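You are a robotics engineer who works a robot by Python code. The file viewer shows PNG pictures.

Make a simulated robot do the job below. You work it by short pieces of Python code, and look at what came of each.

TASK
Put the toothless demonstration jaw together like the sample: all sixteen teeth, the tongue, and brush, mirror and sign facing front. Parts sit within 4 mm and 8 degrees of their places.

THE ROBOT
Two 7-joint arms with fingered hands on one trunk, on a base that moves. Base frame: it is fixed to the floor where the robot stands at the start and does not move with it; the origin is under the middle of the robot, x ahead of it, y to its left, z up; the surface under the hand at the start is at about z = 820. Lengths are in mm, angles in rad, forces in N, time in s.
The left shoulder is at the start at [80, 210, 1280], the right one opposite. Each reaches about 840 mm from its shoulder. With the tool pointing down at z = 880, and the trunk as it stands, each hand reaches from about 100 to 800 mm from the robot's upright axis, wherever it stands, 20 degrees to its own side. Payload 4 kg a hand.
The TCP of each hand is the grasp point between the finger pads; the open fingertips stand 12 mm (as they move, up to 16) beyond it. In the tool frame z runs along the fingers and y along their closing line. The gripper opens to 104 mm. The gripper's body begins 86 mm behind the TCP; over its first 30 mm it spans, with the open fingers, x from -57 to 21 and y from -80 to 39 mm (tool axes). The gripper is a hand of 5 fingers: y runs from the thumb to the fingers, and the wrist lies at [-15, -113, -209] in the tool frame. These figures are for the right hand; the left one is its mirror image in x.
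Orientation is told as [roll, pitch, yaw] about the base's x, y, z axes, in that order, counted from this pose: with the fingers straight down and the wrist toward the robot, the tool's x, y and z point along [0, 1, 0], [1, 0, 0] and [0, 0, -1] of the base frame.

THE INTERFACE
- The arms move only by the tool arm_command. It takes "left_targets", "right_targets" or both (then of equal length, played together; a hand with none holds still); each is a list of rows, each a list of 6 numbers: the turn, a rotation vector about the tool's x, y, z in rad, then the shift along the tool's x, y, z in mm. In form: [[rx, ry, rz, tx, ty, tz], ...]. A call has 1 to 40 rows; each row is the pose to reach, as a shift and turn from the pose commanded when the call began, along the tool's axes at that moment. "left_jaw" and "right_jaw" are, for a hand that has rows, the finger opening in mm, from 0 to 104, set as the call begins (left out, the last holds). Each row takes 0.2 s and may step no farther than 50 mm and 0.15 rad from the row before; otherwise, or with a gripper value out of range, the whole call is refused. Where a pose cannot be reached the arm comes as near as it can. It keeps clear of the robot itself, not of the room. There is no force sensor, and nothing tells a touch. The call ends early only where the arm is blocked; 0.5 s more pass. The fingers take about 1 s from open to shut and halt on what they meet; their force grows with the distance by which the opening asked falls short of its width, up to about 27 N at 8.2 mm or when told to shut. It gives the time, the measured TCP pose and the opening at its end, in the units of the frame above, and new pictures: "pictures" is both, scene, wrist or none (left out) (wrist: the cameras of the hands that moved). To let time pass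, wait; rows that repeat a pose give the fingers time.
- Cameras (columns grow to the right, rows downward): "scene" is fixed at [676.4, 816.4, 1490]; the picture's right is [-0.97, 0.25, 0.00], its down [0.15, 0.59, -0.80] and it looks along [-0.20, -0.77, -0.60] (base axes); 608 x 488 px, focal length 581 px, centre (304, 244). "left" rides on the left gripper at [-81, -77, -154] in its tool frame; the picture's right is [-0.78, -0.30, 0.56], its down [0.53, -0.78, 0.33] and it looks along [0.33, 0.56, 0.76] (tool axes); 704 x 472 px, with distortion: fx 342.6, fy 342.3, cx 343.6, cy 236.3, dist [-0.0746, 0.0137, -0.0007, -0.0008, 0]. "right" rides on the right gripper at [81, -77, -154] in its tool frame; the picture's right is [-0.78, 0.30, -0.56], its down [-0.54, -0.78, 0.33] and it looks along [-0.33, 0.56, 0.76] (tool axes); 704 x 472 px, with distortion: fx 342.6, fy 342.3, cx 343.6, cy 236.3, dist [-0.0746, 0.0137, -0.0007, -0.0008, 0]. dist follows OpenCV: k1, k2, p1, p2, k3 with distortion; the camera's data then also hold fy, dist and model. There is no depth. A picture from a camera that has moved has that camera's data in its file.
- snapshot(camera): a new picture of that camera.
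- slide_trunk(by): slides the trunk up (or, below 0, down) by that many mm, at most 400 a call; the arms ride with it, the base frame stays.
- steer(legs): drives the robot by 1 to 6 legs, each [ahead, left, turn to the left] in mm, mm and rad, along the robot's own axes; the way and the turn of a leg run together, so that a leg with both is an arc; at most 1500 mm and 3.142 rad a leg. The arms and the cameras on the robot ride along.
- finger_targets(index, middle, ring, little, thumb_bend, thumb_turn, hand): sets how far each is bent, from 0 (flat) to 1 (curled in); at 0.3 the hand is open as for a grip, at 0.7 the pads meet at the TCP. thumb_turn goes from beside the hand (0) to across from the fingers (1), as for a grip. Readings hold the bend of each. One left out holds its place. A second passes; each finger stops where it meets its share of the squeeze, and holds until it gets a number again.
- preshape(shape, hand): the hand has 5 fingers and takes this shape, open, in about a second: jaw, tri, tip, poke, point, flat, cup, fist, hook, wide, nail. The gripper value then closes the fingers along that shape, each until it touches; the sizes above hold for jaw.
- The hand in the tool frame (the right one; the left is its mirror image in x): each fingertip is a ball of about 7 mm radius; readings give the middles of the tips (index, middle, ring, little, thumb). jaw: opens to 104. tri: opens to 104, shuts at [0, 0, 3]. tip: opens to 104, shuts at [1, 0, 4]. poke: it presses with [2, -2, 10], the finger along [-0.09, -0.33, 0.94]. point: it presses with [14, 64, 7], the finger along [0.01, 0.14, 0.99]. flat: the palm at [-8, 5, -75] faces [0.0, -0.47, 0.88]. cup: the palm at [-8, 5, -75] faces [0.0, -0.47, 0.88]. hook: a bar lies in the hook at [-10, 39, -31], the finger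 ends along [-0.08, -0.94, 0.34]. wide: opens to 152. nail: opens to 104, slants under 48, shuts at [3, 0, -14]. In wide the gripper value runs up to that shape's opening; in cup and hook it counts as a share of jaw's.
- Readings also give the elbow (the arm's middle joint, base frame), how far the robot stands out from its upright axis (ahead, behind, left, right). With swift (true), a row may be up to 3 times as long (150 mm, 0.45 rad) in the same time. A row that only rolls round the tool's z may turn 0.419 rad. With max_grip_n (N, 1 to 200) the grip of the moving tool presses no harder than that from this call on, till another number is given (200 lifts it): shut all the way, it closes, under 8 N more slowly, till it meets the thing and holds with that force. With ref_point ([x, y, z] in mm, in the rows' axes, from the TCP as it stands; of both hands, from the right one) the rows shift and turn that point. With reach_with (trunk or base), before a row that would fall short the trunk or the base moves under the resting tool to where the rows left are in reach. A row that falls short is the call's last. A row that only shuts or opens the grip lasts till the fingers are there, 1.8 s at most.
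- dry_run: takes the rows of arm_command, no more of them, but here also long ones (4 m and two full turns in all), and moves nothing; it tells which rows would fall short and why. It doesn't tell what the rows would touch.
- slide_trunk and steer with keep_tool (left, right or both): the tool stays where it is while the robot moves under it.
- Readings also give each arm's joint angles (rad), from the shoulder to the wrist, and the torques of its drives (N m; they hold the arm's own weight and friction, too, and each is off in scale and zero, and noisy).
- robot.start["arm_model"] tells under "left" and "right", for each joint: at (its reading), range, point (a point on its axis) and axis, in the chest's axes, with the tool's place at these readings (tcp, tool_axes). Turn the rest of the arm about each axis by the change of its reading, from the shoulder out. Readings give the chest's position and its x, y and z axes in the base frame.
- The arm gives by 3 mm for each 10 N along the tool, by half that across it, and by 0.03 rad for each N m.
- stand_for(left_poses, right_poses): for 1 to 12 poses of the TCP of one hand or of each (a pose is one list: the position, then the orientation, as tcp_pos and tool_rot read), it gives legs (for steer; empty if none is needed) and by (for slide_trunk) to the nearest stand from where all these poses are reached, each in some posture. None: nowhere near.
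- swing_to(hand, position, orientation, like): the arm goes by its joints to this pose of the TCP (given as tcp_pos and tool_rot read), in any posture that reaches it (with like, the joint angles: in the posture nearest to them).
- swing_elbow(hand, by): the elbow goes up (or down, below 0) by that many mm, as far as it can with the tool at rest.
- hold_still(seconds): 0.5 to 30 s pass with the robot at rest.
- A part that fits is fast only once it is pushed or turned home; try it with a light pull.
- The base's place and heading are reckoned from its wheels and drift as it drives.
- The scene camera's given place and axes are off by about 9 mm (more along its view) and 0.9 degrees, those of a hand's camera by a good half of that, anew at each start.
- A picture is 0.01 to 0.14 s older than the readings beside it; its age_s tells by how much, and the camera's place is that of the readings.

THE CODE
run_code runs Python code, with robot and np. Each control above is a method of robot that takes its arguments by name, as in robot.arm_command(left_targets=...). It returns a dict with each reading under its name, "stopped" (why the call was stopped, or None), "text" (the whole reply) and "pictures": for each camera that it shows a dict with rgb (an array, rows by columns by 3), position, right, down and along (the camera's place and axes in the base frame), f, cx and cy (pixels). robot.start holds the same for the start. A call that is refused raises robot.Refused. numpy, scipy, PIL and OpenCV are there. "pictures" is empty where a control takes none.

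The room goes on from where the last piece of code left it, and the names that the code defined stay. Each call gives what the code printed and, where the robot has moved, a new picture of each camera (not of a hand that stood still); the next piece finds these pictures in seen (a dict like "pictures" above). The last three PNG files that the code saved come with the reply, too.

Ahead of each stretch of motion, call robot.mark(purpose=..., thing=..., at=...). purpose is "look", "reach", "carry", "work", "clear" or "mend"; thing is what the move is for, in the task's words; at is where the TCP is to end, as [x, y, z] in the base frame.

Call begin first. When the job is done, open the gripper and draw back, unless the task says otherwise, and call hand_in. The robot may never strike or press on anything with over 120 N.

Request:
begin()

```text
The code runs in /workdir/runs/start0.
time_s: 0.0
left_tcp_pos: [511.2, 238.8, 1115.8]
left_tool_rot: [-0.001, 0.002, 0.001]
left_finger_gap: 103.7
left_shape: jaw
left_bend: [0.3, 0.3, 0.3, 0.3, 0.3, 0.97]
left_fingertips: [[-6.1, 58.5, 2.8], [10.9, 59.3, 4.0], [28.2, 59.7, -0.9], [43.0, 57.6, -19.6], [0.9, -59.0, 2.4]]
left_joint angles: [0.192, 0.775, -0.066, 1.885, 0.138, -2.009, -0.03]
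left_joint torques: [-0.2, 6.61, -0.68, 3.47, -0.13, 0.83, -0.12]
left_elbow: [270.4, 248.5, 1052.2]
right_tcp_pos: [475.8, -131.6, 1148.8]
right_tool_rot: [-0.001, 0.0, 0.0]
right_finger_gap: 103.6
right_shape: jaw
right_bend: [0.3, 0.3, 0.3, 0.3, 0.3, 0.97]
right_fingertips: [[6.7, 57.9, 2.9], [-10.6, 59.9, 3.5], [-28.1, 59.6, 0.9], [-42.9, 56.6, -18.7], [-0.7, -59.5, 1.7]]
right_joint angles: [-0.73, 0.981, 0.597, 1.977, -0.675, -2.014, -0.367]
right_joint torques: [-0.62, 10.23, -1.74, 2.12, 0.25, 0.77, 0.14]
right_elbow: [250.8, -42.3, 1097.3]
trunk travel left (down, up): [-655.0, 185.0]
robot x, y, heading: [1.0, -0.1, -0.001]
stands out: [587.0, 270.0, 302.0, 300.0]
chest position: [3.3, 2.1, 1279.4]
chest axes: [[1.0, 0.0, -0.0027], [0.0, 1.0, -0.0007], [0.0027, 0.0007, 1.0]]
at 0 s; pictures: scene, right, left
```

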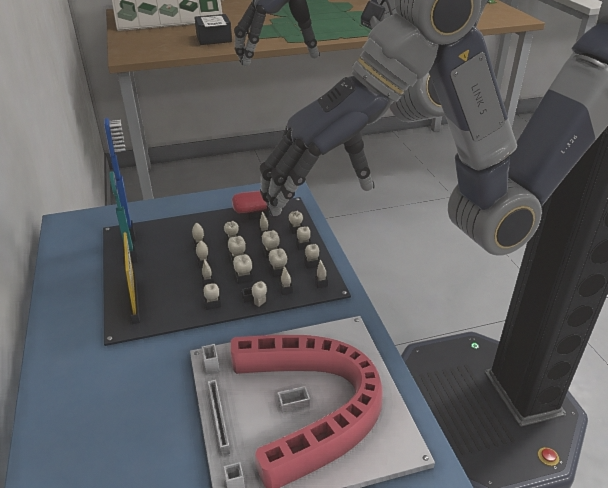

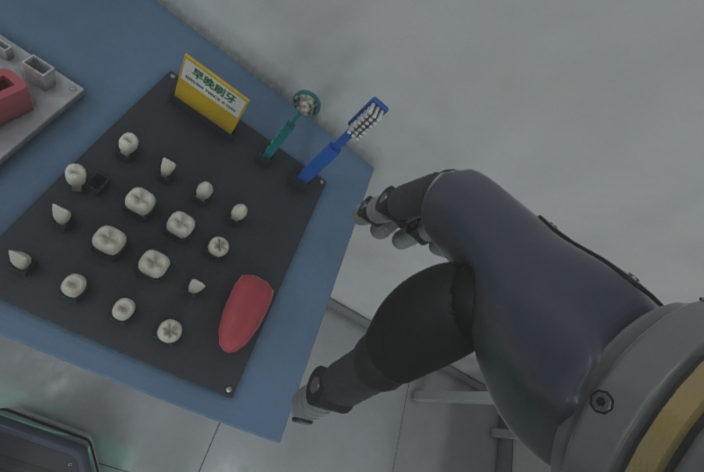

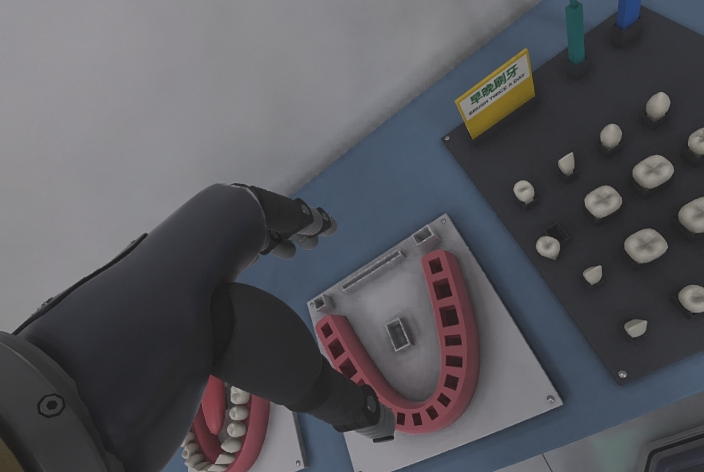

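```python
import numpy as np, cv2, os, json
from PIL import Image
print(os.getcwd())
S=robot.start
print(S.keys())
for k,v in S['pictures'].items():
    print(k,{a:(b if a!='rgb' else b.shape) for a,b in v.items()})
print(S['arm_model'])
P0=S['pictures']
def up(img,box=None,s=2):
    im=Image.fromarray(img)
    if box: im=im.crop(box)
    return im.resize((int(im.width*s),int(im.height*s)),Image.LANCZOS)
up(P0['scene']['rgb'],(60,100,460,488),3).save('a.png')
up(P0['right']['rgb'],(0,30,420,450),3).save('b.png')
up(P0['left']['rgb'],(150,0,704,472),2.5).save('c.png')
```

```text
/workdir/runs/start0
dict_keys(['stopped', 'text', 'time_s', 'left_tcp_pos', 'left_tool_rot', 'left_finger_gap', 'left_shape', 'left_bend', 'left_fingertips', 'left_joint angles', 'left_joint torques', 'left_elbow', 'right_tcp_pos', 'right_tool_rot', 'right_finger_gap', 'right_shape', 'right_bend', 'right_fingertips', 'right_joint angles', 'right_joint torques', 'right_elbow', 'trunk travel left (down, up)', 'robot x, y, heading', 'stands out', 'chest position', 'chest axes', 'pictures', 'arm_model'])
scene {'position': array([ 676.4,  816.4, 1490. ]), 'right': array([-0.9693,  0.2458,  0.    ]), 'down': array([ 0.1486,  0.5862, -0.7964]), 'along': array([-0.1957, -0.772 , -0.6048]), 'f': 580.6, 'cx': 304.0, 'cy': 244.0, 'age_s': 0.041, 'rgb': (488, 608, 3)}
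right {'position': array([ 399.3,  -49.4, 1303.5]), 'right': array([ 0.2969, -0.7751,  0.5578]), 'down': array([-0.7773, -0.5354, -0.3303]), 'along': array([ 0.5546, -0.3355, -0.7615]), 'f': 342.6, 'cx': 343.6, 'cy': 236.3, 'fy': 342.3, 'dist': array([-0.0746,  0.0137, -0.0007, -0.0008,  0.    ]), 'model': 'radial', 'age_s': 0.017, 'rgb': (472, 704, 3)}
left {'position': array([ 433.2,  158.4, 1269.2]), 'right': array([-0.2983, -0.7753, -0.5567]), 'down': array([-0.7769,  0.536 , -0.3303]), 'along': array([ 0.5545,  0.334 , -0.7622]), 'f': 342.6, 'cx': 343.6, 'cy': 236.3, 'fy': 342.3, 'dist': array([-0.0746,  0.0137, -0.0007, -0.0008,  0.    ]), 'model': 'radial', 'age_s': 0.045, 'rgb': (472, 704, 3)}
{'left': {'at': [0.19199, 0.7744, -0.06615, 1.88496, 0.13718, -2.0094, -0.02932], 'range': [[-1.8675, 1.8675], [-1.15192, 2.16421], [-2.56563, 2.56563], [0.03491, 2.56563], [-2.86234, 2.86234], [-2.00713, 2.00713], [-3.00197, 3.00197]], 'point': [[76.4, 209.1, 70.4], [76.6, 209.2, 0.4], [138.5, 221.2, -63.7], [268.9, 247.9, -227.4], [295.9, 247.4, -133.2], [390.4, 252.7, 47.5], [432.8, 252.8, -8.2]], 'axis': [[-0.0027, -0.0007, 1.0], [0.1909, -0.9816, -0.0001], [-0.6883, -0.134, 0.7129], [0.1442, -0.9885, -0.0465], [-0.4634, -0.026, -0.8858], [0.0233, -0.9996, 0.0171], [-0.6051, -0.0005, 0.7961]], 'slides': [False, False, False, False, False, False, False], 'tcp': [504.8, 237.9, -161.2], 'tool_axes': [[0.0, 1.0, 0.0006], [1.0, 0.0, 0.0042], [0.0042, 0.0006, -1.0]]}, 'right': {'at': [-0.7292, 0.9814, 0.5976, 1.97728, -0.67509, -2.01446, -0.36582], 'range': [[-1.8675, 1.8675], [-1.15192, 2.16421], [-2.56563, 2.56563], [0.03491, 2.56563], [-2.86234, 2.86234], [-2.00713, 2.00713], [-3.00197, 3.00197]], 'point': [[76.4, -210.9, 70.2], [76.6, -210.8, 0.2], [132.5, -161.0, -49.7],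 [248.7, -42.3, -179.8], [271.1, -82.6, -93.3], [355.1, -148.7, 80.5], [397.5, -148.6, 24.8]], 'axis': [[0.0027, 0.0007, -1.0], [0.6663, -0.7457, 0.0013], [0.6213, 0.5543, -0.5539], [0.3189, -0.8245, -0.4674], [0.4118, -0.3236, 0.8519], [-0.2846, -0.9337, -0.2171], [0.6051, 0.0007, -0.7961]], 'slides': [False, False, False, False, False, False, False], 'tcp': [469.5, -133.5, -128.2], 'tool_axes': [[-0.0001, 1.0, 0.0008], [1.0, 0.0001, 0.0041], [0.0041, 0.0008, -1.0]]}}
at 0 s; pictures: a.png, b.png, c.png
```

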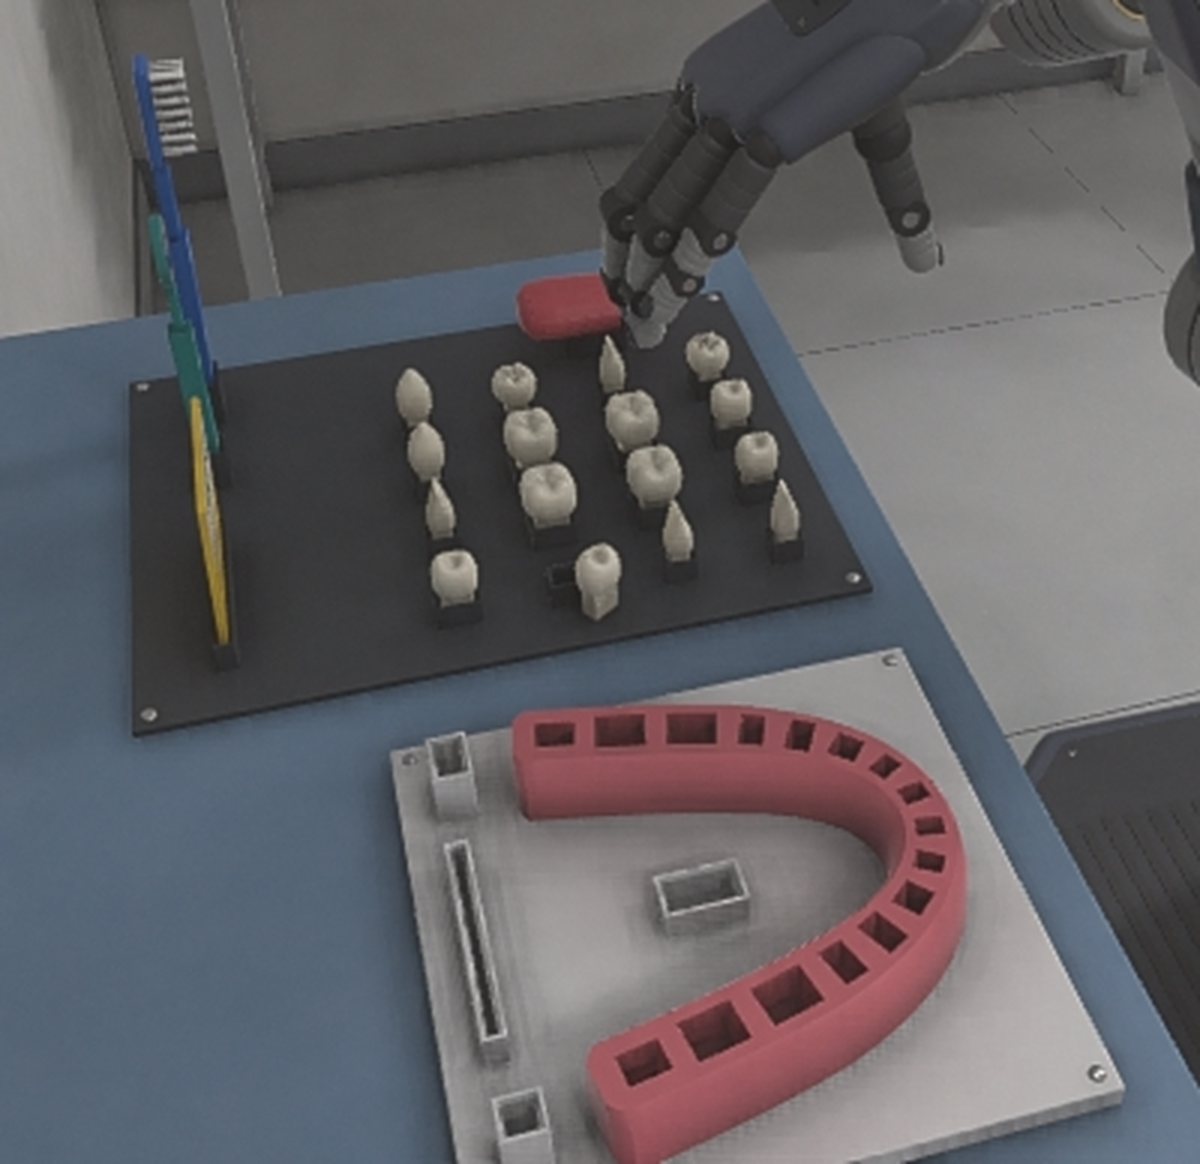

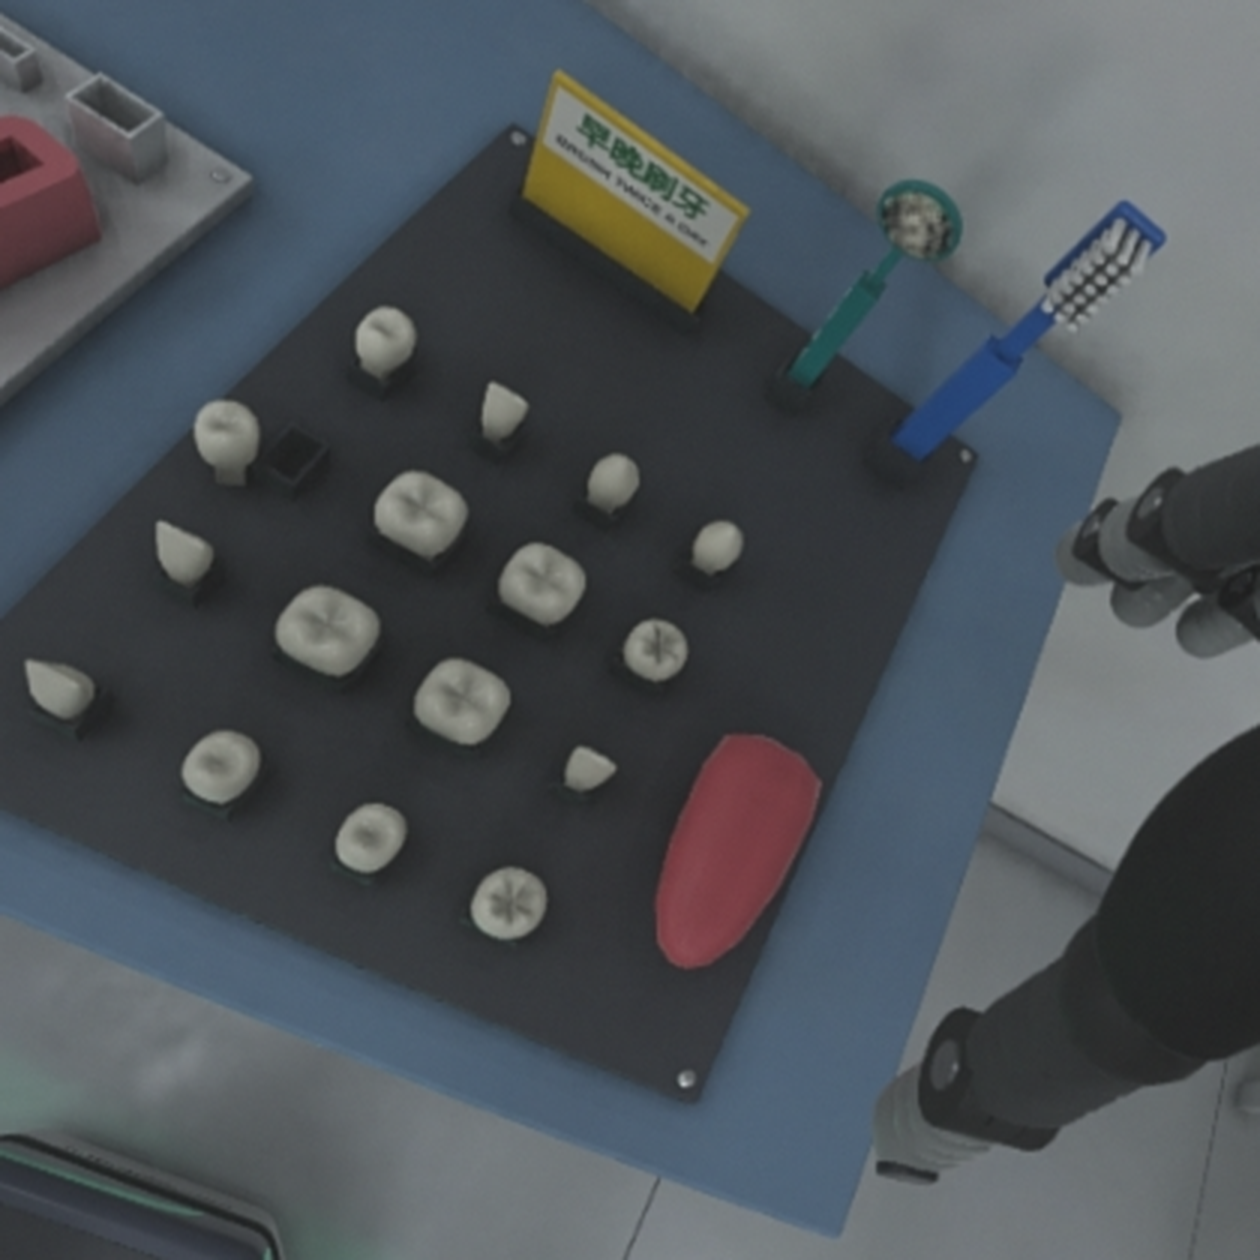

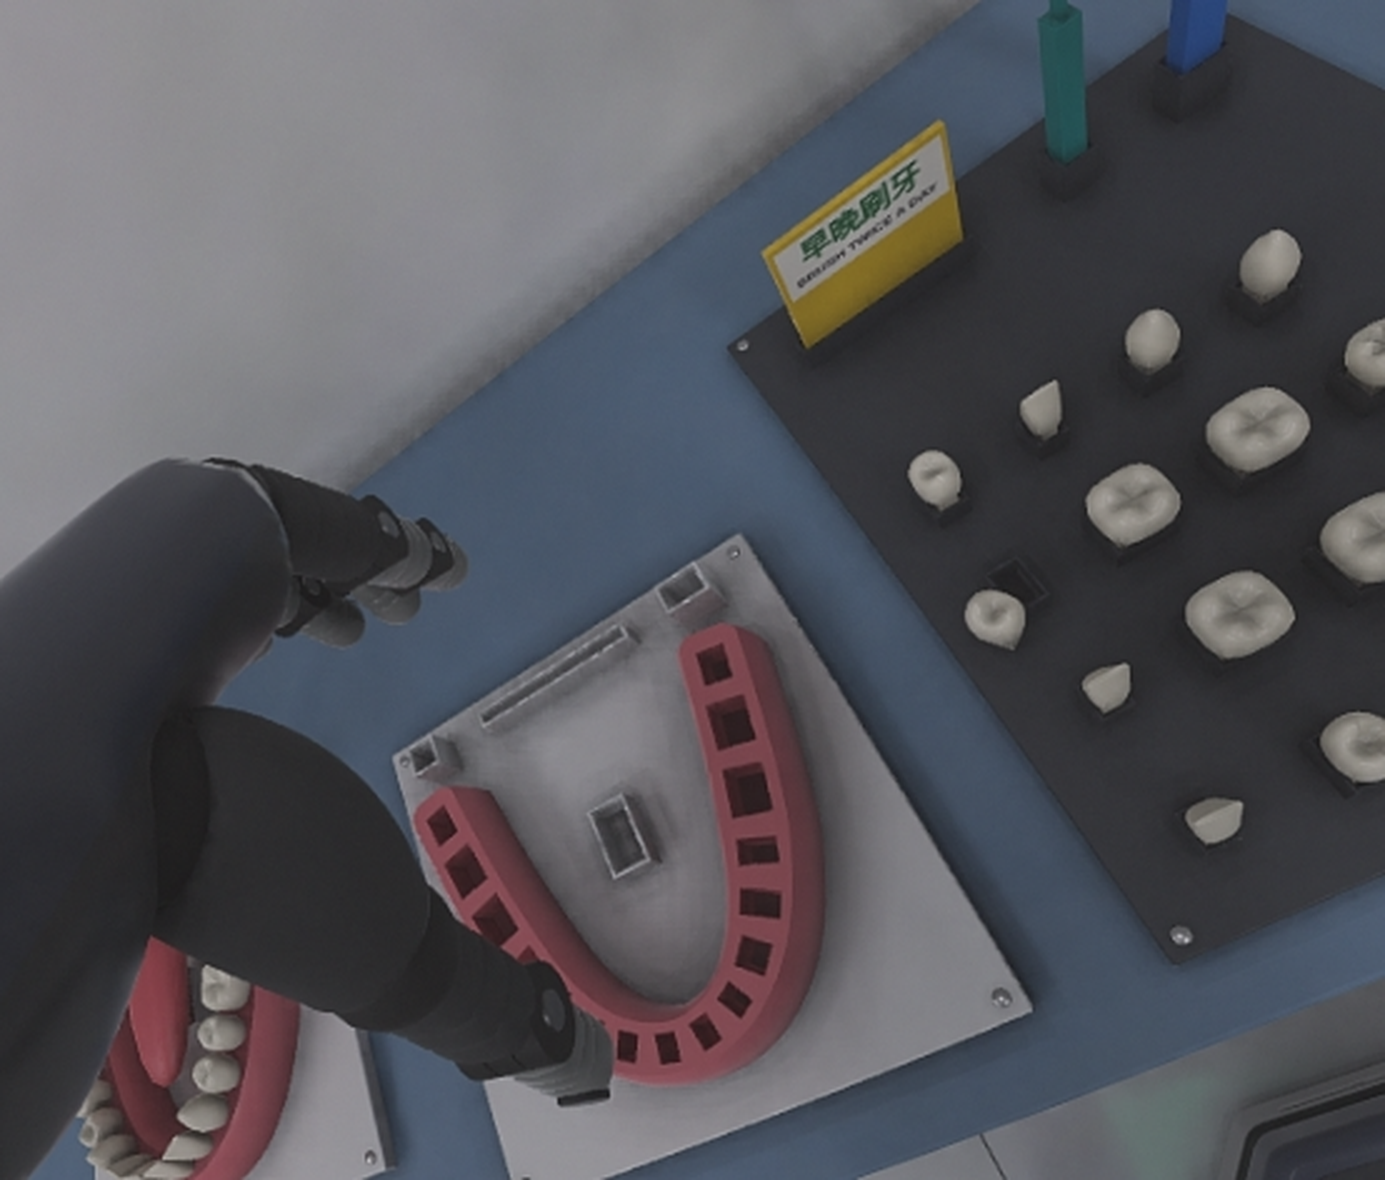

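```python
from scipy.spatial.transform import Rotation as Rot
from scipy.optimize import least_squares
R0=np.array([[0,1,0],[1,0,0],[0,0,-1.]]).T
def Rof(rpy): return Rot.from_euler('xyz',rpy).as_matrix()@R0
def rpyof(R): return Rot.from_matrix(R@R0.T).as_euler('xyz')
def camR(c):
    M=np.array([c['right'],c['down'],c['along']]).T
    U,_,Vt=np.linalg.svd(M); return U@Vt
def Kof(c): return np.array([[c['f'],0,c['cx']],[0,c.get('fy',c['f']),c['cy']],[0,0,1.]])
def Dof(c): return np.array(c.get('dist',np.zeros(5)),float)
def proj(c,X):
    X=np.atleast_2d(np.array(X,float))
    Y=(X-c['position'])@camR(c)
    x=Y[:,0]/Y[:,2]; y=Y[:,1]/Y[:,2]; k1,k2,p1,p2,k3=Dof(c); r2=x*x+y*y
    d=1+k1*r2+k2*r2*r2+k3*r2**3
    xd=x*d+2*p1*x*y+p2*(r2+2*x*x); yd=y*d+p1*(r2+2*y*y)+2*p2*x*y
    K=Kof(c); return np.stack([K[0,0]*xd+K[0,2],K[1,1]*yd+K[1,2]],1)
def ray(c,uv):
    p=cv2.undistortPointsIter(np.array(uv,float).reshape(-1,1,2),Kof(c),Dof(c),None,None,(3,50,1e-9)).reshape(-1,2)
    d=np.c_[p,np.ones(len(p))]@camR(c).T
    return d/np.linalg.norm(d,axis=1,keepdims=True)
def onz(c,uv,z):
    d=ray(c,uv); t=(z-c['position'][2])/d[:,2]
    return c['position']+d*t[:,None]
def tri(obs):
    A=np.zeros((3,3)); b=np.zeros(3)
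    for c,uv in obs:
        d=ray(c,uv)[0]; M=np.eye(3)-np.outer(d,d); A+=M; b+=M@c['position']
    X=np.linalg.solve(A,b)
    return X,[np.round(proj(c,X)[0]-np.array(uv),1) for c,uv in obs]
np.set_printoptions(precision=2,suppress=True,linewidth=160)
sc,rc,lc=P0['scene'],P0['right'],P0['left']
A=lambda x,y:(60+x/3-.5,100+y/3-.5)
B=lambda x,y:(x/3-.5,30+y/3-.5)
C=lambda x,y:(150+x/2.5-.5,y/2.5-.5)
print('tray far-left screw',tri([(sc,A(149,714)),(rc,B(518,138)),(lc,C(742,345))]))
print('tray far-right screw',tri([(sc,A(142,386)),(rc,B(966,456))]))
print('tray near-right screw',tri([(sc,A(714,297)),(rc,B(687,1079))]))
print('tray near-left screw',tri([(sc,A(853,577)),(lc,C(1181,936))]))
print('jaw far-right screw',tri([(sc,A(409,760)),(rc,B(220,176)),(lc,C(734,552))]))
print('jaw near-right screw',tri([(sc,A(891,659)),(lc,C(1001,997))]))
print('sign TL',tri([(sc,A(200,510)),(rc,B(558,73)),(lc,C(764,252))]))
print('sign TR',tri([(sc,A(195,400)),(rc,B(748,211)),(lc,C(942,122))]))
print('socket R8',tri([(sc,A(555,734)),(lc,C(714,663))]))
print('socket L8',tri([(sc,A(643,1061)),(lc,C(441,825))]))
print('socket R1',tri([(sc,A(914,792)),(lc,C(668,1047))]))
print('molar',tri([(sc,A(548,478)),(rc,B(420,510)),(lc,C(1135,498))]))
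print('molar',tri([(sc,A(654,460)),(rc,B(325,625)),(lc,C(1243,610))]))
print('prem',tri([(sc,A(455,560)),(rc,B(383,328)),(lc,C(932,465))]))
print('brush top',tri([(sc,A(140,58)),(rc,B(1143,217))]))
print('sample screw',onz(lc,C(370,1157),830))
```

```text
tray far-left screw (array([814.2 , 125.58, 821.17]), [array([1.5, 1. ]), array([-1.9,  2.7]), array([-2.1, -4.5])])
tray far-right screw (array([ 823.95, -177.8 ,  824.7 ]), [array([0., 0.]), array([ 0.1, -0. ])])
tray near-right screw (array([ 439.04, -183.24,  830.17]), [array([-0.9, -0.2]), array([-1.2,  1.2])])
tray near-left screw (array([426.22, 123.03, 830.89]), [array([2.8, 0.2]), array([-1.4, -5. ])])
jaw far-right screw (array([685.92, 196.47, 827.58]), [array([1.2, 0.7]), array([-3.1,  2.5]), array([-1.5, -4.9])])
jaw near-right screw (array([429.69, 195.01, 836.37]), [array([1.8, 0.1]), array([-0.6, -3. ])])
sign TL (array([768.67,  96.65, 926.07]), [array([1.8, 1.5]), array([-1.9,  2.8]), array([-2.4, -5.8])])
sign TR (array([770.47,  -2.84, 924.98]), [array([1.8, 1.3]), array([-1.8,  3.7]), array([-3.7, -6.6])])
socket R8 (array([613.7 , 230.8 , 862.99]), [array([2.3, 0.8]), array([-0.4, -2.7])])
socket L8 (array([610.49, 414.38, 863.8 ]), [array([1.3, 0.3]), array([-0.1, -1.1])])
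socket R1 (array([461.56, 322.72, 882.14]), [array([3.7, 0. ]), array([-0.4, -4.9])])
molar (array([584.35,  33.72, 861.45]), [array([2.1, 1.4]), array([-3.6,  2.4]), array([-1.4, -8.6])])
molar (array([522.49,  33.6 , 863.18]), [array([1.8, 1.2]), array([-5. ,  2.9]), array([-1.5, -9.6])])
prem (array([646.62,  91.3 , 863.08]), [array([1.1, 0.7]), array([-2.7,  2.4]), array([-1.6, -5.1])])
brush top (array([ 774.93, -136.8 , 1067.41]), [array([0.9, 1.2]), array([ 1.6, -1. ])])
sample screw [[464.43 548.12 830.  ]]
at 0 s; pictures: none, as the robot has not moved
```

```python
from scipy.spatial.transform import Slerp
state={'last':robot.start}
VIEWS=[]
def pose(h,r=None):
    r=r or state['last']
    return np.array(r[h+'_tcp_pos'],float),Rof(r[h+'_tool_rot'])
def addview(name,c,r,tag=''):
    v=dict(cam=name,c=c,tag=tag,id=len(VIEWS))
    if name!='scene':
        v['p'],v['R']=pose(name,r); v['tips']=np.array(r[name+'_fingertips']); v['gap']=r[name+'_finger_gap']
    VIEWS.append(v); return v
for n in ('scene','right','left'): addview(n,P0[n],robot.start,'start')
def RY(yaw_deg,pitch=0,roll=0): return Rof(np.radians([roll,pitch,yaw_deg]))
def rows_from(p0,Rr0,poses):
    return [list(Rot.from_matrix(Rr0.T@R).as_rotvec())+list(Rr0.T@(np.array(p)-p0)) for p,R in poses]
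def path(p0,Rr0,wps,step=35,rstep=0.12,blend=25,ease=True):
    # polyline through waypoints (p,R), corners rounded, eased at both ends
    Ps=[np.array(p0,float)]+[np.array(w[0],float) for w in wps]; Rs=[Rr0]+[w[1] for w in wps]
    L=[max(np.linalg.norm(Ps[i+1]-Ps[i]),Rot.from_matrix(Rs[i].T@Rs[i+1]).magnitude()*step/rstep,1e-3) for i in range(len(wps))]
    s=np.r_[0,np.cumsum(L)]; T=s[-1]
    sl=Slerp(s,Rot.from_matrix(np.array(Rs))); Pa=np.array(Ps)
    n=max(1,int(np.ceil(T/step)))
    if ease and T>8:
        n+=2; w=np.ones(n); 
        if n>=4: w[0]=w[-1]=0.3; w[1]=min(w[1],0.7); w[-2]=min(w[-2],0.7)
        else: w[0]=w[-1]=0.6
        u=np.cumsum(w)/w.sum()*T
    else: u=np.arange(1,n+1)/n*T
    out=[]
    for x in u:
        x=min(x,T); b=min(blend,x,T-x) if len(wps)>1 else 0
        xs=np.linspace(x-b,x+b,9)
        p=np.array([np.interp(xs,s,Pa[:,k]).mean() for k in range(3)])
        out.append((p,sl(x).as_matrix()))
    return out
def show(r,h):
    print('t',r['time_s'],h,'pos',r[h+'_tcp_pos'],'rot',np.round(np.degrees(r[h+'_tool_rot']),2),'gap',r[h+'_finger_gap'],'stopped',r['stopped'])
def dry(h,wps):
    p0,Rr=pose(h)
    r=robot.dry_run(**{h+'_targets':rows_from(p0,Rr,wps)}); return r['text']
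print(dry('left',[((480,480,1070),RY(20)),((450,700,1030),RY(45))]))
print(dry('left',[((500,420,980),RY(0)),((520,30,880),RY(0)),((610,414,900),RY(-80)),((470,330,900),RY(-10)),((610,231,900),RY(0)),((610,231,900),RY(80))]))
print(dry('right',[((520,30,880),RY(0)),((610,231,900),RY(80)),((470,310,900),RY(10)),((770,-135,930),RY(0)),((665,231,950),RY(0)),((665,414,950),RY(0))]))
print(dry('left',[((770,50,930),RY(0)),((770,-70,930),RY(0)),((770,-135,930),RY(0))]))
```

```text
every row is in reach
left fingertips at the last pose, as now bent (base frame): [[494.0, 737.0, 1027.0], [483.0, 749.0, 1026.0], [472.0, 762.0, 1030.0], [459.0, 771.0, 1049.0], [407.0, 658.0, 1028.0]]
left hand would fall short: row 3, 4 (row 3: joint 4 at its end (1 is at the shoulder); short by 37.0 mm and 0.122 rad; another posture of the arm reaches the last pose; with reach_with the robot looks for a place from which the rows are in reach)
left fingertips at the last pose, as now bent (base frame): [[625.0, 287.0, 897.0], [608.0, 291.0, 896.0], [592.0, 295.0, 900.0], [576.0, 295.0, 919.0], [598.0, 173.0, 898.0]]
right hand would fall short: row 2, 3, 4, 5, 6 (row 2: joint 4 at its end (1 is at the shoulder); short by 31.0 mm and 0.192 rad; no clear posture reaches the last pose from here; it does with the base 318.0 mm ahead and 318.0 to the left; with reach_with the robot looks for a place from which the rows are in reach)
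right fingertips at the last pose, as now bent (base frame): [[721.0, 419.0, 948.0], [722.0, 402.0, 947.0], [722.0, 385.0, 951.0], [720.0, 370.0, 970.0], [604.0, 413.0, 949.0]]
left hand would fall short: row 1, 2, 3 (row 1: joint 4 at its end (1 is at the shoulder); short by 11.0 mm and 0.0 rad; no clear posture reaches the last pose from here; it does with the base 141.0 mm ahead and -141.0 to the left; with reach_with the robot looks for a place from which the rows are in reach)
left fingertips at the last pose, as now bent (base frame): [[826.0, -141.0, 927.0], [827.0, -124.0, 926.0], [828.0, -107.0, 930.0], [825.0, -92.0, 949.0], [709.0, -135.0, 928.0]]
at 0 s; pictures: scene
```

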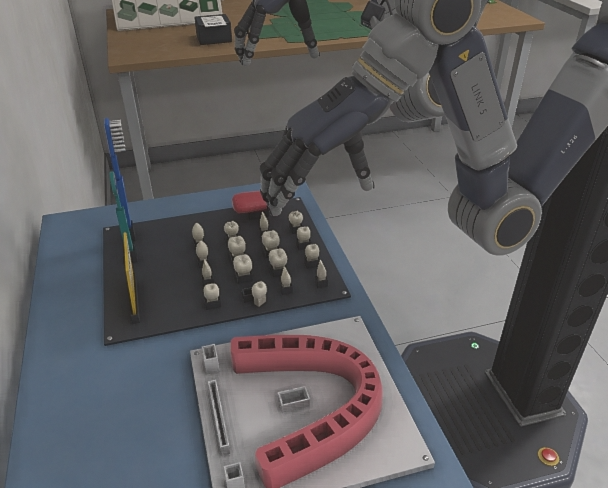

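```python
AM=robot.start['arm_model']
def fk(h,q):
    m=AM[h]; Rr=np.eye(3); t=np.zeros(3); pts=[]
    for i in range(7):
        a=np.array(m['axis'][i]); a/=np.linalg.norm(a); p=np.array(m['point'][i])
        pts.append(Rr@p+t)
        Ri=Rot.from_rotvec(a*(q[i]-m['at'][i])).as_matrix()
        t=Rr@(p-Ri@p)+t; Rr=Rr@Ri
    return Rr@np.array(m['tcp'])+t, Rr@np.array(m['tool_axes']).T, pts
def ik(h,p,R,chest,q0=None):
    m=AM[h]; rg=np.array(m['range']); q0=np.clip(np.array(m['at']) if q0 is None else q0,rg[:,0]+.01,rg[:,1]-.01)
    def f(q):
        pp,RR,_=fk(h,q); return np.r_[pp+chest-p,200*Rot.from_matrix(RR@R.T).as_rotvec(),0.5*(q-q0)]
    s=least_squares(f,q0,bounds=(rg[:,0],rg[:,1])); return s.x,np.linalg.norm(s.fun[:6])
for h in ('left','right'):
    pts=np.array(AM[h]['point']); print(np.linalg.norm(np.diff(pts,axis=0),axis=1))
def pl(p,yaw): return list(map(float,p))+[0,0,float(np.radians(yaw))]
L=[pl((610,414,895),-80),pl((470,330,895),-10),pl((460,-90,860),0),pl((645,-90,860),0),pl((645,90,860),0),pl((770,45,900),0),pl((770,-70,900),0),pl((665,414,950),0)]
Rr_=[pl((610,231,895),80),pl((470,310,895),10),pl((460,-90,860),0),pl((645,-90,860),0),pl((645,90,860),0),pl((770,-135,900),0),pl((665,231,950),0)]
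print(robot.stand_for(left_poses=L))
print(robot.stand_for(right_poses=Rr_))
print(robot.stand_for(left_poses=L[:7],right_poses=Rr_))
for chest in [(100,130,1230),(120,130,1180),(120,150,1130),(150,130,1200)]:
    print('chest',chest)
    for h,LL in (('left',L+[pl((610,231,895),80),pl((770,-135,900),0),pl((520,30,980),0)]),('right',Rr_+[pl((520,30,980),0)])):
        for x in LL:
            q,e=ik(h,np.array(x[:3]),Rof(x[3:]),np.array(chest))
            print('  ',h,np.round(x[:3]),round(np.degrees(x[5])),q,round(e,1))
```

```text
[ 70.    89.91 210.99  97.99 203.99  70.  ]
[ 70.    89.97 210.99  98.02 204.04  70.  ]
{'stopped': None, 'text': 'legs: [[75.0, 75.0, 0.0], [0.0, 0.0, -0.524]]\nby: -100.0', 'legs': [[75.0, 75.0, 0.0], [0.0, 0.0, -0.524]], 'by': -100.0, 'pictures': {}}
{'stopped': None, 'text': 'legs: [[150.0, 150.0, 0.0]]\nby: 0.0', 'legs': [[150.0, 150.0, 0.0]], 'by': 0.0, 'pictures': {}}
{'stopped': None, 'text': 'legs: [[300.0, 75.0, 0.0]]\nby: 100.0', 'legs': [[300.0, 75.0, 0.0]], 'by': 100.0, 'pictures': {}}
chest (100, 130, 1230)
   left [610. 414. 895.] -80 [ 0.42  0.74 -0.01  1.13  0.69 -1.95 -1.57] 0.0
   left [470. 330. 895.] -10 [ 0.19 -0.15 -0.05  2.24  0.18 -1.48 -0.28] 0.0
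   left [460. -90. 860.] 0 [-0.89  0.68 -0.5   1.18 -0.31 -1.62  1.28] 0.0
   left [645. -90. 860.] 0 [-0.77  1.03 -0.36  0.53 -0.24 -1.18  1.07] 0.0
   left [645.  90. 860.] 0 [-0.36  0.58 -0.36  1.29 -0.21 -1.34  0.7 ] 0.0
   left [770.  45. 900.] 0 [-0.46  1.1  -0.27  0.53 -0.15 -1.09  0.68] 0.0
   left [770. -70. 900.] 0 [-0.68  1.34 -0.39  0.03 -0.13 -0.83  0.93] 24.4
   left [665. 414. 950.] 0 [ 0.26  0.59 -0.04  1.59  0.16 -1.55 -0.18] 0.0
   left [610. 231. 895.] 80 [-0.55  0.7   0.09  1.21 -0.75 -2.01  1.59] 0.0
   left [ 770. -135.  900.] 0 [-0.74  1.33 -0.46  0.03 -0.11 -0.76  1.03] 55.8
   left [520.  30. 980.] 0 [-0.58  0.68 -0.45  1.66 -0.27 -1.9   0.86] 0.0
   right [610. 231. 895.] 80 [-0.82  0.86  0.75  1.11  0.05 -1.56 -1.2 ] 0.0
   right [470. 310. 895.] 10 [-1.39  0.57  0.43  1.46 -0.67 -1.48  0.68] 0.0
   right [460. -90. 860.] 0 [-0.41 -0.33  0.44  2.2   0.12 -1.26  0.04] 0.0
   right [645. -90. 860.] 0 [-0.62  0.5   0.94  1.6  -0.17 -1.28 -0.39] 0.0
   right [645.  90. 860.] 0 [-0.92  0.54  0.74  1.46 -0.46 -1.22  0.15] 0.0
   right [ 770. -135.  900.] 0 [-0.24  0.93  0.82  1.05 -0.35 -1.17 -0.49] 0.0
   right [665. 231. 950.] 0 [-0.96  0.91  0.55  1.14 -0.72 -1.35  0.41] 0.0
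   right [520.  30. 980.] 0 [-1.02  0.42  0.72  2.14 -0.44 -1.78  0.01] 0.0
chest (120, 130, 1180)
   left [610. 414. 895.] -80 [ 0.61  0.78 -0.29  1.28  0.94 -2.01 -1.37] 0.0
   left [470. 330. 895.] -10 [ 0.2  -0.06 -0.05  2.39  0.2  -1.71 -0.24] 0.0
   left [460. -90. 860.] 0 [-0.92  0.73 -0.5   1.3  -0.31 -1.78  1.24] 0.0
   left [645. -90. 860.] 0 [-0.76  1.01 -0.36  0.75 -0.23 -1.37  1.02] 0.0
   left [645.  90. 860.] 0 [-0.36  0.61 -0.36  1.45 -0.2  -1.52  0.68] 0.0
   left [770.  45. 900.] 0 [-0.45  1.07 -0.27  0.76 -0.14 -1.28  0.65] 0.0
   left [770. -70. 900.] 0 [-0.7   1.43 -0.35  0.03 -0.14 -0.98  0.89] 7.5
   left [665. 414. 950.] 0 [ 0.27  0.66 -0.03  1.7   0.17 -1.73 -0.16] 0.0
   left [610. 231. 895.] 80 [-0.82  0.77  0.47  1.35 -1.08 -2.01  1.37] 0.0
   left [ 770. -135.  900.] 0 [-0.77  1.42 -0.42  0.03 -0.12 -0.9   0.99] 38.6
   left [520.  30. 980.] 0 [-0.87  0.74 -0.11  1.72 -0.49 -2.01  0.65] 0.0
   right [610. 231. 895.] 80 [-0.86  0.88  0.73  1.27  0.04 -1.7  -1.12] 0.0
   right [470. 310. 895.] 10 [-1.42  0.63  0.4   1.55 -0.71 -1.63  0.63] 0.0
   right [460. -90. 860.] 0 [-0.41 -0.29  0.49  2.37  0.14 -1.47  0.02] 0.0
   right [645. -90. 860.] 0 [-0.64  0.54  0.94  1.75 -0.22 -1.45 -0.41] 0.0
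   right [645.  90. 860.] 0 [-0.96  0.57  0.72  1.62 -0.49 -1.39  0.12] 0.0
   right [ 770. -135.  900.] 0 [-0.28  0.96  0.81  1.21 -0.37 -1.34 -0.5 ] 0.0
   right [665. 231. 950.] 0 [-0.99  0.96  0.52  1.25 -0.74 -1.49  0.36] 0.0
   right [520.  30. 980.] 0 [-1.01  0.6   0.66  2.22 -0.6  -1.96 -0.12] 0.0
chest (120, 150, 1130)
   left [610. 414. 895.] -80 [ 0.66  0.88 -0.43  1.35  1.12 -2.01 -1.18] 0.0
   left [470. 330. 895.] -10 [ 0.15  0.19 -0.13  2.45  0.15 -1.99 -0.08] 0.0
   left [460. -90. 860.] 0 [-0.97  0.86 -0.46  1.25 -0.29 -1.87  1.21] 0.0
   left [645. -90. 860.] 0 [-0.8   1.14 -0.36  0.68 -0.21 -1.43  1.  ] 0.0
   left [645.  90. 860.] 0 [-0.42  0.73 -0.35  1.44 -0.19 -1.65  0.68] 0.0
   left [770.  45. 900.] 0 [-0.48  1.19 -0.27  0.71 -0.13 -1.36  0.65] 0.0
   left [770. -70. 900.] 0 [-0.72  1.51 -0.36  0.03 -0.12 -1.04  0.87] 13.8
   left [665. 414. 950.] 0 [ 0.23  0.79 -0.05  1.71  0.15 -1.86 -0.09] 0.0
   left [610. 231. 895.] 80 [-0.93  0.94  0.62  1.33 -1.29 -2.01  1.27] 0.0
   left [ 770. -135.  900.] 0 [-0.79  1.49 -0.42  0.03 -0.1  -0.95  0.97] 45.3
   left [520.  30. 980.] 0 [-1.09  0.92  0.15  1.63 -0.72 -2.01  0.49] 0.0
   right [610. 231. 895.] 80 [-0.83  0.96  0.71  1.34  0.01 -1.85 -1.11] 0.0
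   right [470. 310. 895.] 10 [-1.4   0.71  0.39  1.66 -0.74 -1.76  0.51] 0.0
   right [460. -90. 860.] 0 [-0.49 -0.04  0.77  2.44  0.19 -1.79 -0.17] 0.0
   right [645. -90. 860.] 0 [-0.55  0.69  0.91  1.79 -0.28 -1.6  -0.51] 0.0
   right [645.  90. 860.] 0 [-0.91  0.67  0.71  1.7  -0.51 -1.53  0.  ] 0.0
   right [ 770. -135.  900.] 0 [-0.23  1.06  0.78  1.22 -0.4  -1.45 -0.54] 0.0
   right [665. 231. 950.] 0 [-0.96  1.04  0.5   1.31 -0.75 -1.6   0.27] 0.0
   right [520.  30. 980.] 0 [-1.03  0.92  0.75  2.22 -0.86 -2.01 -0.45] 0.0
chest (150, 130, 1200)
   left [610. 414. 895.] -80 [ 0.69  0.67 -0.35  1.4   0.96 -2.01 -1.38] 0.0
   left [470. 330. 895.] -10 [ 0.2  -0.27 -0.01  2.45  0.21 -1.57 -0.3 ] 0.0
   left [460. -90. 860.] 0 [-0.96  0.67 -0.53  1.31 -0.32 -1.79  1.32] 0.0
   left [645. -90. 860.] 0 [-0.78  0.92 -0.39  0.85 -0.25 -1.4   1.07] 0.0
   left [645.  90. 860.] 0 [-0.36  0.51 -0.4   1.52 -0.24 -1.52  0.72] 0.0
   left [770.  45. 900.] 0 [-0.45  0.95 -0.29  0.91 -0.16 -1.33  0.68] 0.0
   left [770. -70. 900.] 0 [-0.7   1.3  -0.33  0.25 -0.18 -1.1   0.91] 0.0
   left [665. 414. 950.] 0 [ 0.29  0.54 -0.02  1.81  0.17 -1.72 -0.18] 0.0
   left [610. 231. 895.] 80 [-0.92  0.68  0.55  1.45 -1.09 -2.01  1.38] 0.0
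   left [ 770. -135.  900.] 0 [-0.81  1.39 -0.41  0.03 -0.15 -0.93  1.03] 25.7
   left [520.  30. 980.] 0 [-0.95  0.65 -0.09  1.79 -0.54 -2.01  0.69] 0.0
   right [610. 231. 895.] 80 [-0.93  0.77  0.73  1.38  0.09 -1.69 -1.09] 0.0
   right [470. 310. 895.] 10 [-1.47  0.55  0.36  1.59 -0.7  -1.64  0.73] 0.0
   right [460. -90. 860.] 0 [-0.31 -0.5   0.36  2.4   0.15 -1.29  0.05] 0.0
   right [645. -90. 860.] 0 [-0.72  0.38  0.97  1.84 -0.12 -1.43 -0.34] 0.0
   right [645.  90. 860.] 0 [-1.02  0.43  0.7   1.7  -0.44 -1.39  0.21] 0.0
   right [ 770. -135.  900.] 0 [-0.34  0.85  0.85  1.34 -0.32 -1.36 -0.53] 0.0
   right [665. 231. 950.] 0 [-1.06  0.86  0.53  1.36 -0.73 -1.51  0.39] 0.0
   right [520.  30. 980.] 0 [-1.08  0.44  0.65  2.32 -0.53 -1.97  0.  ] 0.0
at 0 s; pictures: scene
```

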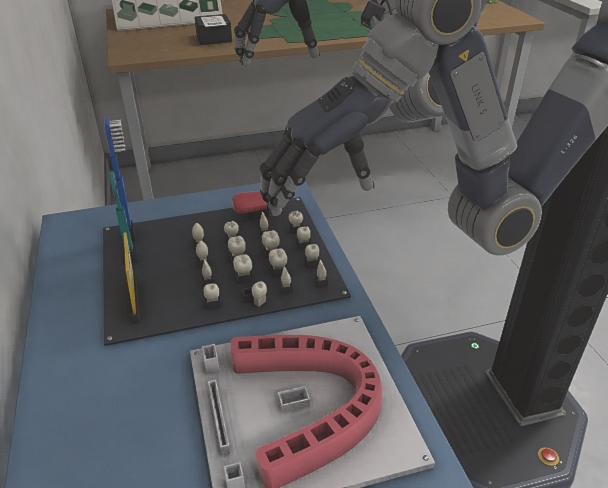

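```python
for z in (100,200,300):
    print('base edge',z,onz(rc,[B(10,1140),B(240,1205)],z),onz(lc,[C(1250,1100),C(1384,1055)],z))
print('table edge',onz(rc,[B(0,915),B(838,1235),B(1118,412)],820),onz(lc,[C(800,1178),C(1384,965)],820))
for chest in [(110,130,1280),(110,130,1240),(120,130,1220)]:
    print('chest',chest)
    for h,LL in (('left',L+[pl((450,700,1030),45)]),('right',Rr_+[pl((665,414,950),0),pl((665,414,950),20),pl((560,322,880),0),pl((560,322,880),90),pl((510,-150,860),90)])):
        for x in LL:
            q,e=ik(h,np.array(x[:3]),Rof(x[3:]),np.array(chest))
            print('  ',h,np.round(x[:3]),round(np.degrees(x[5])),q,round(e,1))
```

```text
base edge 100 [[248.53 110.94 100.  ]
 [262.15 -70.08 100.  ]] [[251.03 102.63 100.  ]
 [248.94 -17.91 100.  ]]
base edge 200 [[261.06  97.62 200.  ]
 [273.55 -68.36 200.  ]] [[266.61 107.4  200.  ]
 [264.7   -2.83 200.  ]]
base edge 300 [[273.58  84.29 300.  ]
 [284.94 -66.64 300.  ]] [[282.19 112.17 300.  ]
 [280.46  12.25 300.  ]]
table edge [[ 397.04   61.34  820.  ]
 [ 407.12 -281.37  820.  ]
 [ 950.16 -266.96  820.  ]] [[389.55 313.78 820.  ]
 [387.38  71.89 820.  ]]
chest (110, 130, 1280)
   left [610. 414. 895.] -80 [ 0.44  0.66 -0.02  1.09  0.67 -1.86 -1.66] 0.0
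   left [470. 330. 895.] -10 [ 0.17 -0.3  -0.02  2.15  0.2  -1.25 -0.33] 0.0
   left [460. -90. 860.] 0 [-0.91  0.62 -0.52  1.09 -0.33 -1.51  1.37] 0.0
   left [645. -90. 860.] 0 [-0.8   1.   -0.38  0.41 -0.27 -1.06  1.15] 0.0
   left [645.  90. 860.] 0 [-0.36  0.51 -0.37  1.23 -0.25 -1.22  0.76] 0.0
   left [770.  45. 900.] 0 [-0.47  1.03 -0.28  0.49 -0.17 -0.99  0.74] 0.0
   left [770. -70. 900.] 0 [-0.68  1.26 -0.42  0.03 -0.15 -0.76  1.  ] 28.2
   left [665. 414. 950.] 0 [ 0.27  0.47 -0.04  1.58  0.16 -1.41 -0.2 ] 0.0
   left [ 450.  700. 1030.] 45 [ 0.81  0.56  0.29  1.8   0.04 -1.73 -0.3 ] 0.0
   right [610. 231. 895.] 80 [-0.83  0.77  0.77  1.07  0.1  -1.45 -1.23] 0.0
   right [470. 310. 895.] 10 [-1.4   0.48  0.41  1.4  -0.65 -1.38  0.79] 0.0
   right [460. -90. 860.] 0 [-0.38 -0.44  0.36  2.09  0.11 -1.04  0.08] 0.0
   right [645. -90. 860.] 0 [-0.65  0.38  0.95  1.53 -0.1  -1.14 -0.35] 0.0
   right [645.  90. 860.] 0 [-0.95  0.44  0.74  1.4  -0.44 -1.1   0.23] 0.0
   right [ 770. -135.  900.] 0 [-0.25  0.84  0.84  1.02 -0.3  -1.06 -0.51] 0.0
   right [665. 231. 950.] 0 [-0.99  0.82  0.57  1.13 -0.7  -1.25  0.46] 0.0
   right [665. 414. 950.] 0 [-0.92  1.35  0.35  0.03 -0.94 -0.99  1.14] 10.9
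   right [665. 414. 950.] 20 [-0.91  1.28  0.46  0.2  -0.8  -0.9   0.62] 0.0
   right [560. 322. 880.] 0 [-1.23  0.71  0.48  1.02 -0.79 -1.23  0.88] 0.0
   right [560. 322. 880.] 90 [-0.97  0.83  0.75  0.92  0.08 -1.35 -1.23] 0.0
   right [ 510. -150.  860.] 90 [ 0.53  0.38 -0.04  1.37  0.64 -2.01 -1.86] 0.0
chest (110, 130, 1240)
   left [610. 414. 895.] -80 [ 0.43  0.7  -0.02  1.17  0.69 -1.95 -1.58] 0.0
   left [470. 330. 895.] -10 [ 0.18 -0.22 -0.03  2.25  0.19 -1.42 -0.3 ] 0.0
   left [460. -90. 860.] 0 [-0.91  0.66 -0.51  1.18 -0.32 -1.62  1.31] 0.0
   left [645. -90. 860.] 0 [-0.77  1.   -0.37  0.56 -0.25 -1.19  1.09] 0.0
   left [645.  90. 860.] 0 [-0.36  0.55 -0.37  1.31 -0.23 -1.33  0.72] 0.0
   left [770.  45. 900.] 0 [-0.46  1.05 -0.27  0.59 -0.16 -1.1   0.69] 0.0
   left [770. -70. 900.] 0 [-0.69  1.33 -0.39  0.03 -0.14 -0.84  0.94] 20.4
   left [665. 414. 950.] 0 [ 0.27  0.54 -0.04  1.62  0.16 -1.53 -0.18] 0.0
   left [ 450.  700. 1030.] 45 [ 0.84  0.67  0.25  1.81  0.02 -1.85 -0.29] 0.0
   right [610. 231. 895.] 80 [-0.84  0.82  0.75  1.15  0.07 -1.55 -1.19] 0.0
   right [470. 310. 895.] 10 [-1.41  0.54  0.42  1.47 -0.66 -1.48  0.72] 0.0
   right [460. -90. 860.] 0 [-0.39 -0.39  0.4   2.2   0.12 -1.2   0.05] 0.0
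   right [645. -90. 860.] 0 [-0.65  0.44  0.95  1.62 -0.14 -1.26 -0.37] 0.0
   right [645.  90. 860.] 0 [-0.95  0.49  0.74  1.48 -0.45 -1.21  0.18] 0.0
   right [ 770. -135.  900.] 0 [-0.26  0.89  0.83  1.09 -0.32 -1.17 -0.5 ] 0.0
   right [665. 231. 950.] 0 [-0.98  0.88  0.56  1.17 -0.71 -1.34  0.42] 0.0
   right [665. 414. 950.] 0 [-0.93  1.42  0.36  0.03 -0.92 -1.07  1.09] 6.2
   right [665. 414. 950.] 20 [-0.94  1.29  0.48  0.31 -0.77 -1.    0.54] 0.0
   right [560. 322. 880.] 0 [-1.23  0.75  0.47  1.1  -0.78 -1.33  0.81] 0.0
   right [560. 322. 880.] 90 [-0.98  0.86  0.72  1.    0.07 -1.45 -1.19] 0.0
   right [ 510. -150.  860.] 90 [ 0.84  0.46 -0.49  1.46  0.89 -2.01 -1.66] 0.0
chest (120, 130, 1220)
   left [610. 414. 895.] -80 [ 0.46  0.7  -0.04  1.24  0.73 -2.01 -1.53] 0.0
   left [470. 330. 895.] -10 [ 0.19 -0.2  -0.03  2.32  0.19 -1.5  -0.29] 0.0
   left [460. -90. 860.] 0 [-0.92  0.67 -0.52  1.24 -0.32 -1.69  1.3 ] 0.0
   left [645. -90. 860.] 0 [-0.77  0.98 -0.37  0.67 -0.25 -1.27  1.07] 0.0
   left [645.  90. 860.] 0 [-0.36  0.55 -0.38  1.39 -0.22 -1.41  0.71] 0.0
   left [770.  45. 900.] 0 [-0.45  1.02 -0.28  0.7  -0.15 -1.19  0.68] 0.0
   left [770. -70. 900.] 0 [-0.7   1.36 -0.37  0.03 -0.14 -0.9   0.93] 11.9
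   left [665. 414. 950.] 0 [ 0.27  0.56 -0.03  1.68  0.16 -1.61 -0.18] 0.0
   left [ 450.  700. 1030.] 45 [ 0.87  0.73  0.25  1.83  0.03 -1.92 -0.3 ] 0.0
   right [610. 231. 895.] 80 [-0.86  0.82  0.74  1.22  0.07 -1.61 -1.15] 0.0
   right [470. 310. 895.] 10 [-1.42  0.56  0.4   1.51 -0.68 -1.54  0.7 ] 0.0
   right [460. -90. 860.] 0 [-0.37 -0.4   0.41  2.28  0.13 -1.27  0.05] 0.0
   right [645. -90. 860.] 0 [-0.66  0.45  0.96  1.69 -0.15 -1.33 -0.37] 0.0
   right [645.  90. 860.] 0 [-0.97  0.49  0.73  1.56 -0.45 -1.28  0.18] 0.0
   right [ 770. -135.  900.] 0 [-0.28  0.89  0.83  1.17 -0.33 -1.24 -0.51] 0.0
   right [665. 231. 950.] 0 [-1.    0.89  0.54  1.23 -0.72 -1.41  0.4 ] 0.0
   right [665. 414. 950.] 0 [-0.94  1.45  0.36  0.03 -0.92 -1.13  1.08] 0.5
   right [665. 414. 950.] 20 [-0.98  1.27  0.48  0.43 -0.75 -1.08  0.5 ] 0.0
   right [560. 322. 880.] 0 [-1.26  0.75  0.46  1.16 -0.78 -1.39  0.79] 0.0
   right [560. 322. 880.] 90 [-1.01  0.86  0.71  1.08  0.07 -1.51 -1.14] 0.0
   right [ 510. -150.  860.] 90 [ 0.99  0.5  -0.67  1.53  1.02 -2.01 -1.57] 0.0
at 0 s; pictures: none, as the robot has not moved
```

```python
def snap(n,tag=''):
    r=robot.snapshot(camera=n)
    return r
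robot.mark(purpose="reach",thing="teeth and jaw (working stand)",at=[631,379,1116])
r=robot.steer(legs=[[120,140,0]]); state['last']=r
print(r['text'])
r2=robot.snapshot(camera='left'); print(r2.keys()); print(r2['text'])
```

```text
time_s: 2.1
left_tcp_pos: [631.6, 378.9, 1114.9]
left_tool_rot: [-0.003, 0.002, 0.001]
left_finger_gap: 103.7
left_shape: jaw
left_bend: [0.3, 0.3, 0.3, 0.3, 0.3, 0.97]
left_fingertips: [[-6.1, 58.5, 2.8], [10.9, 59.3, 4.0], [28.2, 59.7, -0.9], [43.0, 57.6, -19.6], [0.9, -59.0, 2.4]]
left_joint angles: [0.192, 0.777, -0.065, 1.885, 0.138, -2.012, -0.03]
left_joint torques: [-0.53, 6.5, -0.44, 3.36, -0.11, 0.69, -0.09]
left_elbow: [392.2, 386.1, 1053.2]
right_tcp_pos: [595.4, 9.4, 1149.5]
right_tool_rot: [-0.003, 0.0, 0.0]
right_finger_gap: 103.6
right_shape: jaw
right_bend: [0.3, 0.3, 0.3, 0.3, 0.3, 0.97]
right_fingertips: [[6.7, 57.9, 2.9], [-10.6, 59.9, 3.5], [-28.1, 59.6, 0.9], [-42.9, 56.6, -18.7], [-0.7, -59.5, 1.7]]
right_joint angles: [-0.73, 0.981, 0.597, 1.977, -0.677, -2.016, -0.365]
right_joint torques: [-1.02, 9.68, -1.89, 2.26, 0.16, 0.68, 0.12]
right_elbow: [371.7, 98.6, 1100.3]
trunk travel left (down, up): [-654.0, 186.0]
robot x, y, heading: [120.2, 139.0, -0.001]
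stands out: [587.0, 270.0, 303.0, 300.0]
chest position: [124.3, 140.5, 1278.8]
chest axes: [[1.0, 0.0006, -0.003], [-0.0006, 1.0, -0.001], [0.003, 0.001, 1.0]]
dict_keys(['stopped', 'text', 'taken', 'pictures'])
taken
at 2 s; pictures: scene, right, left
```

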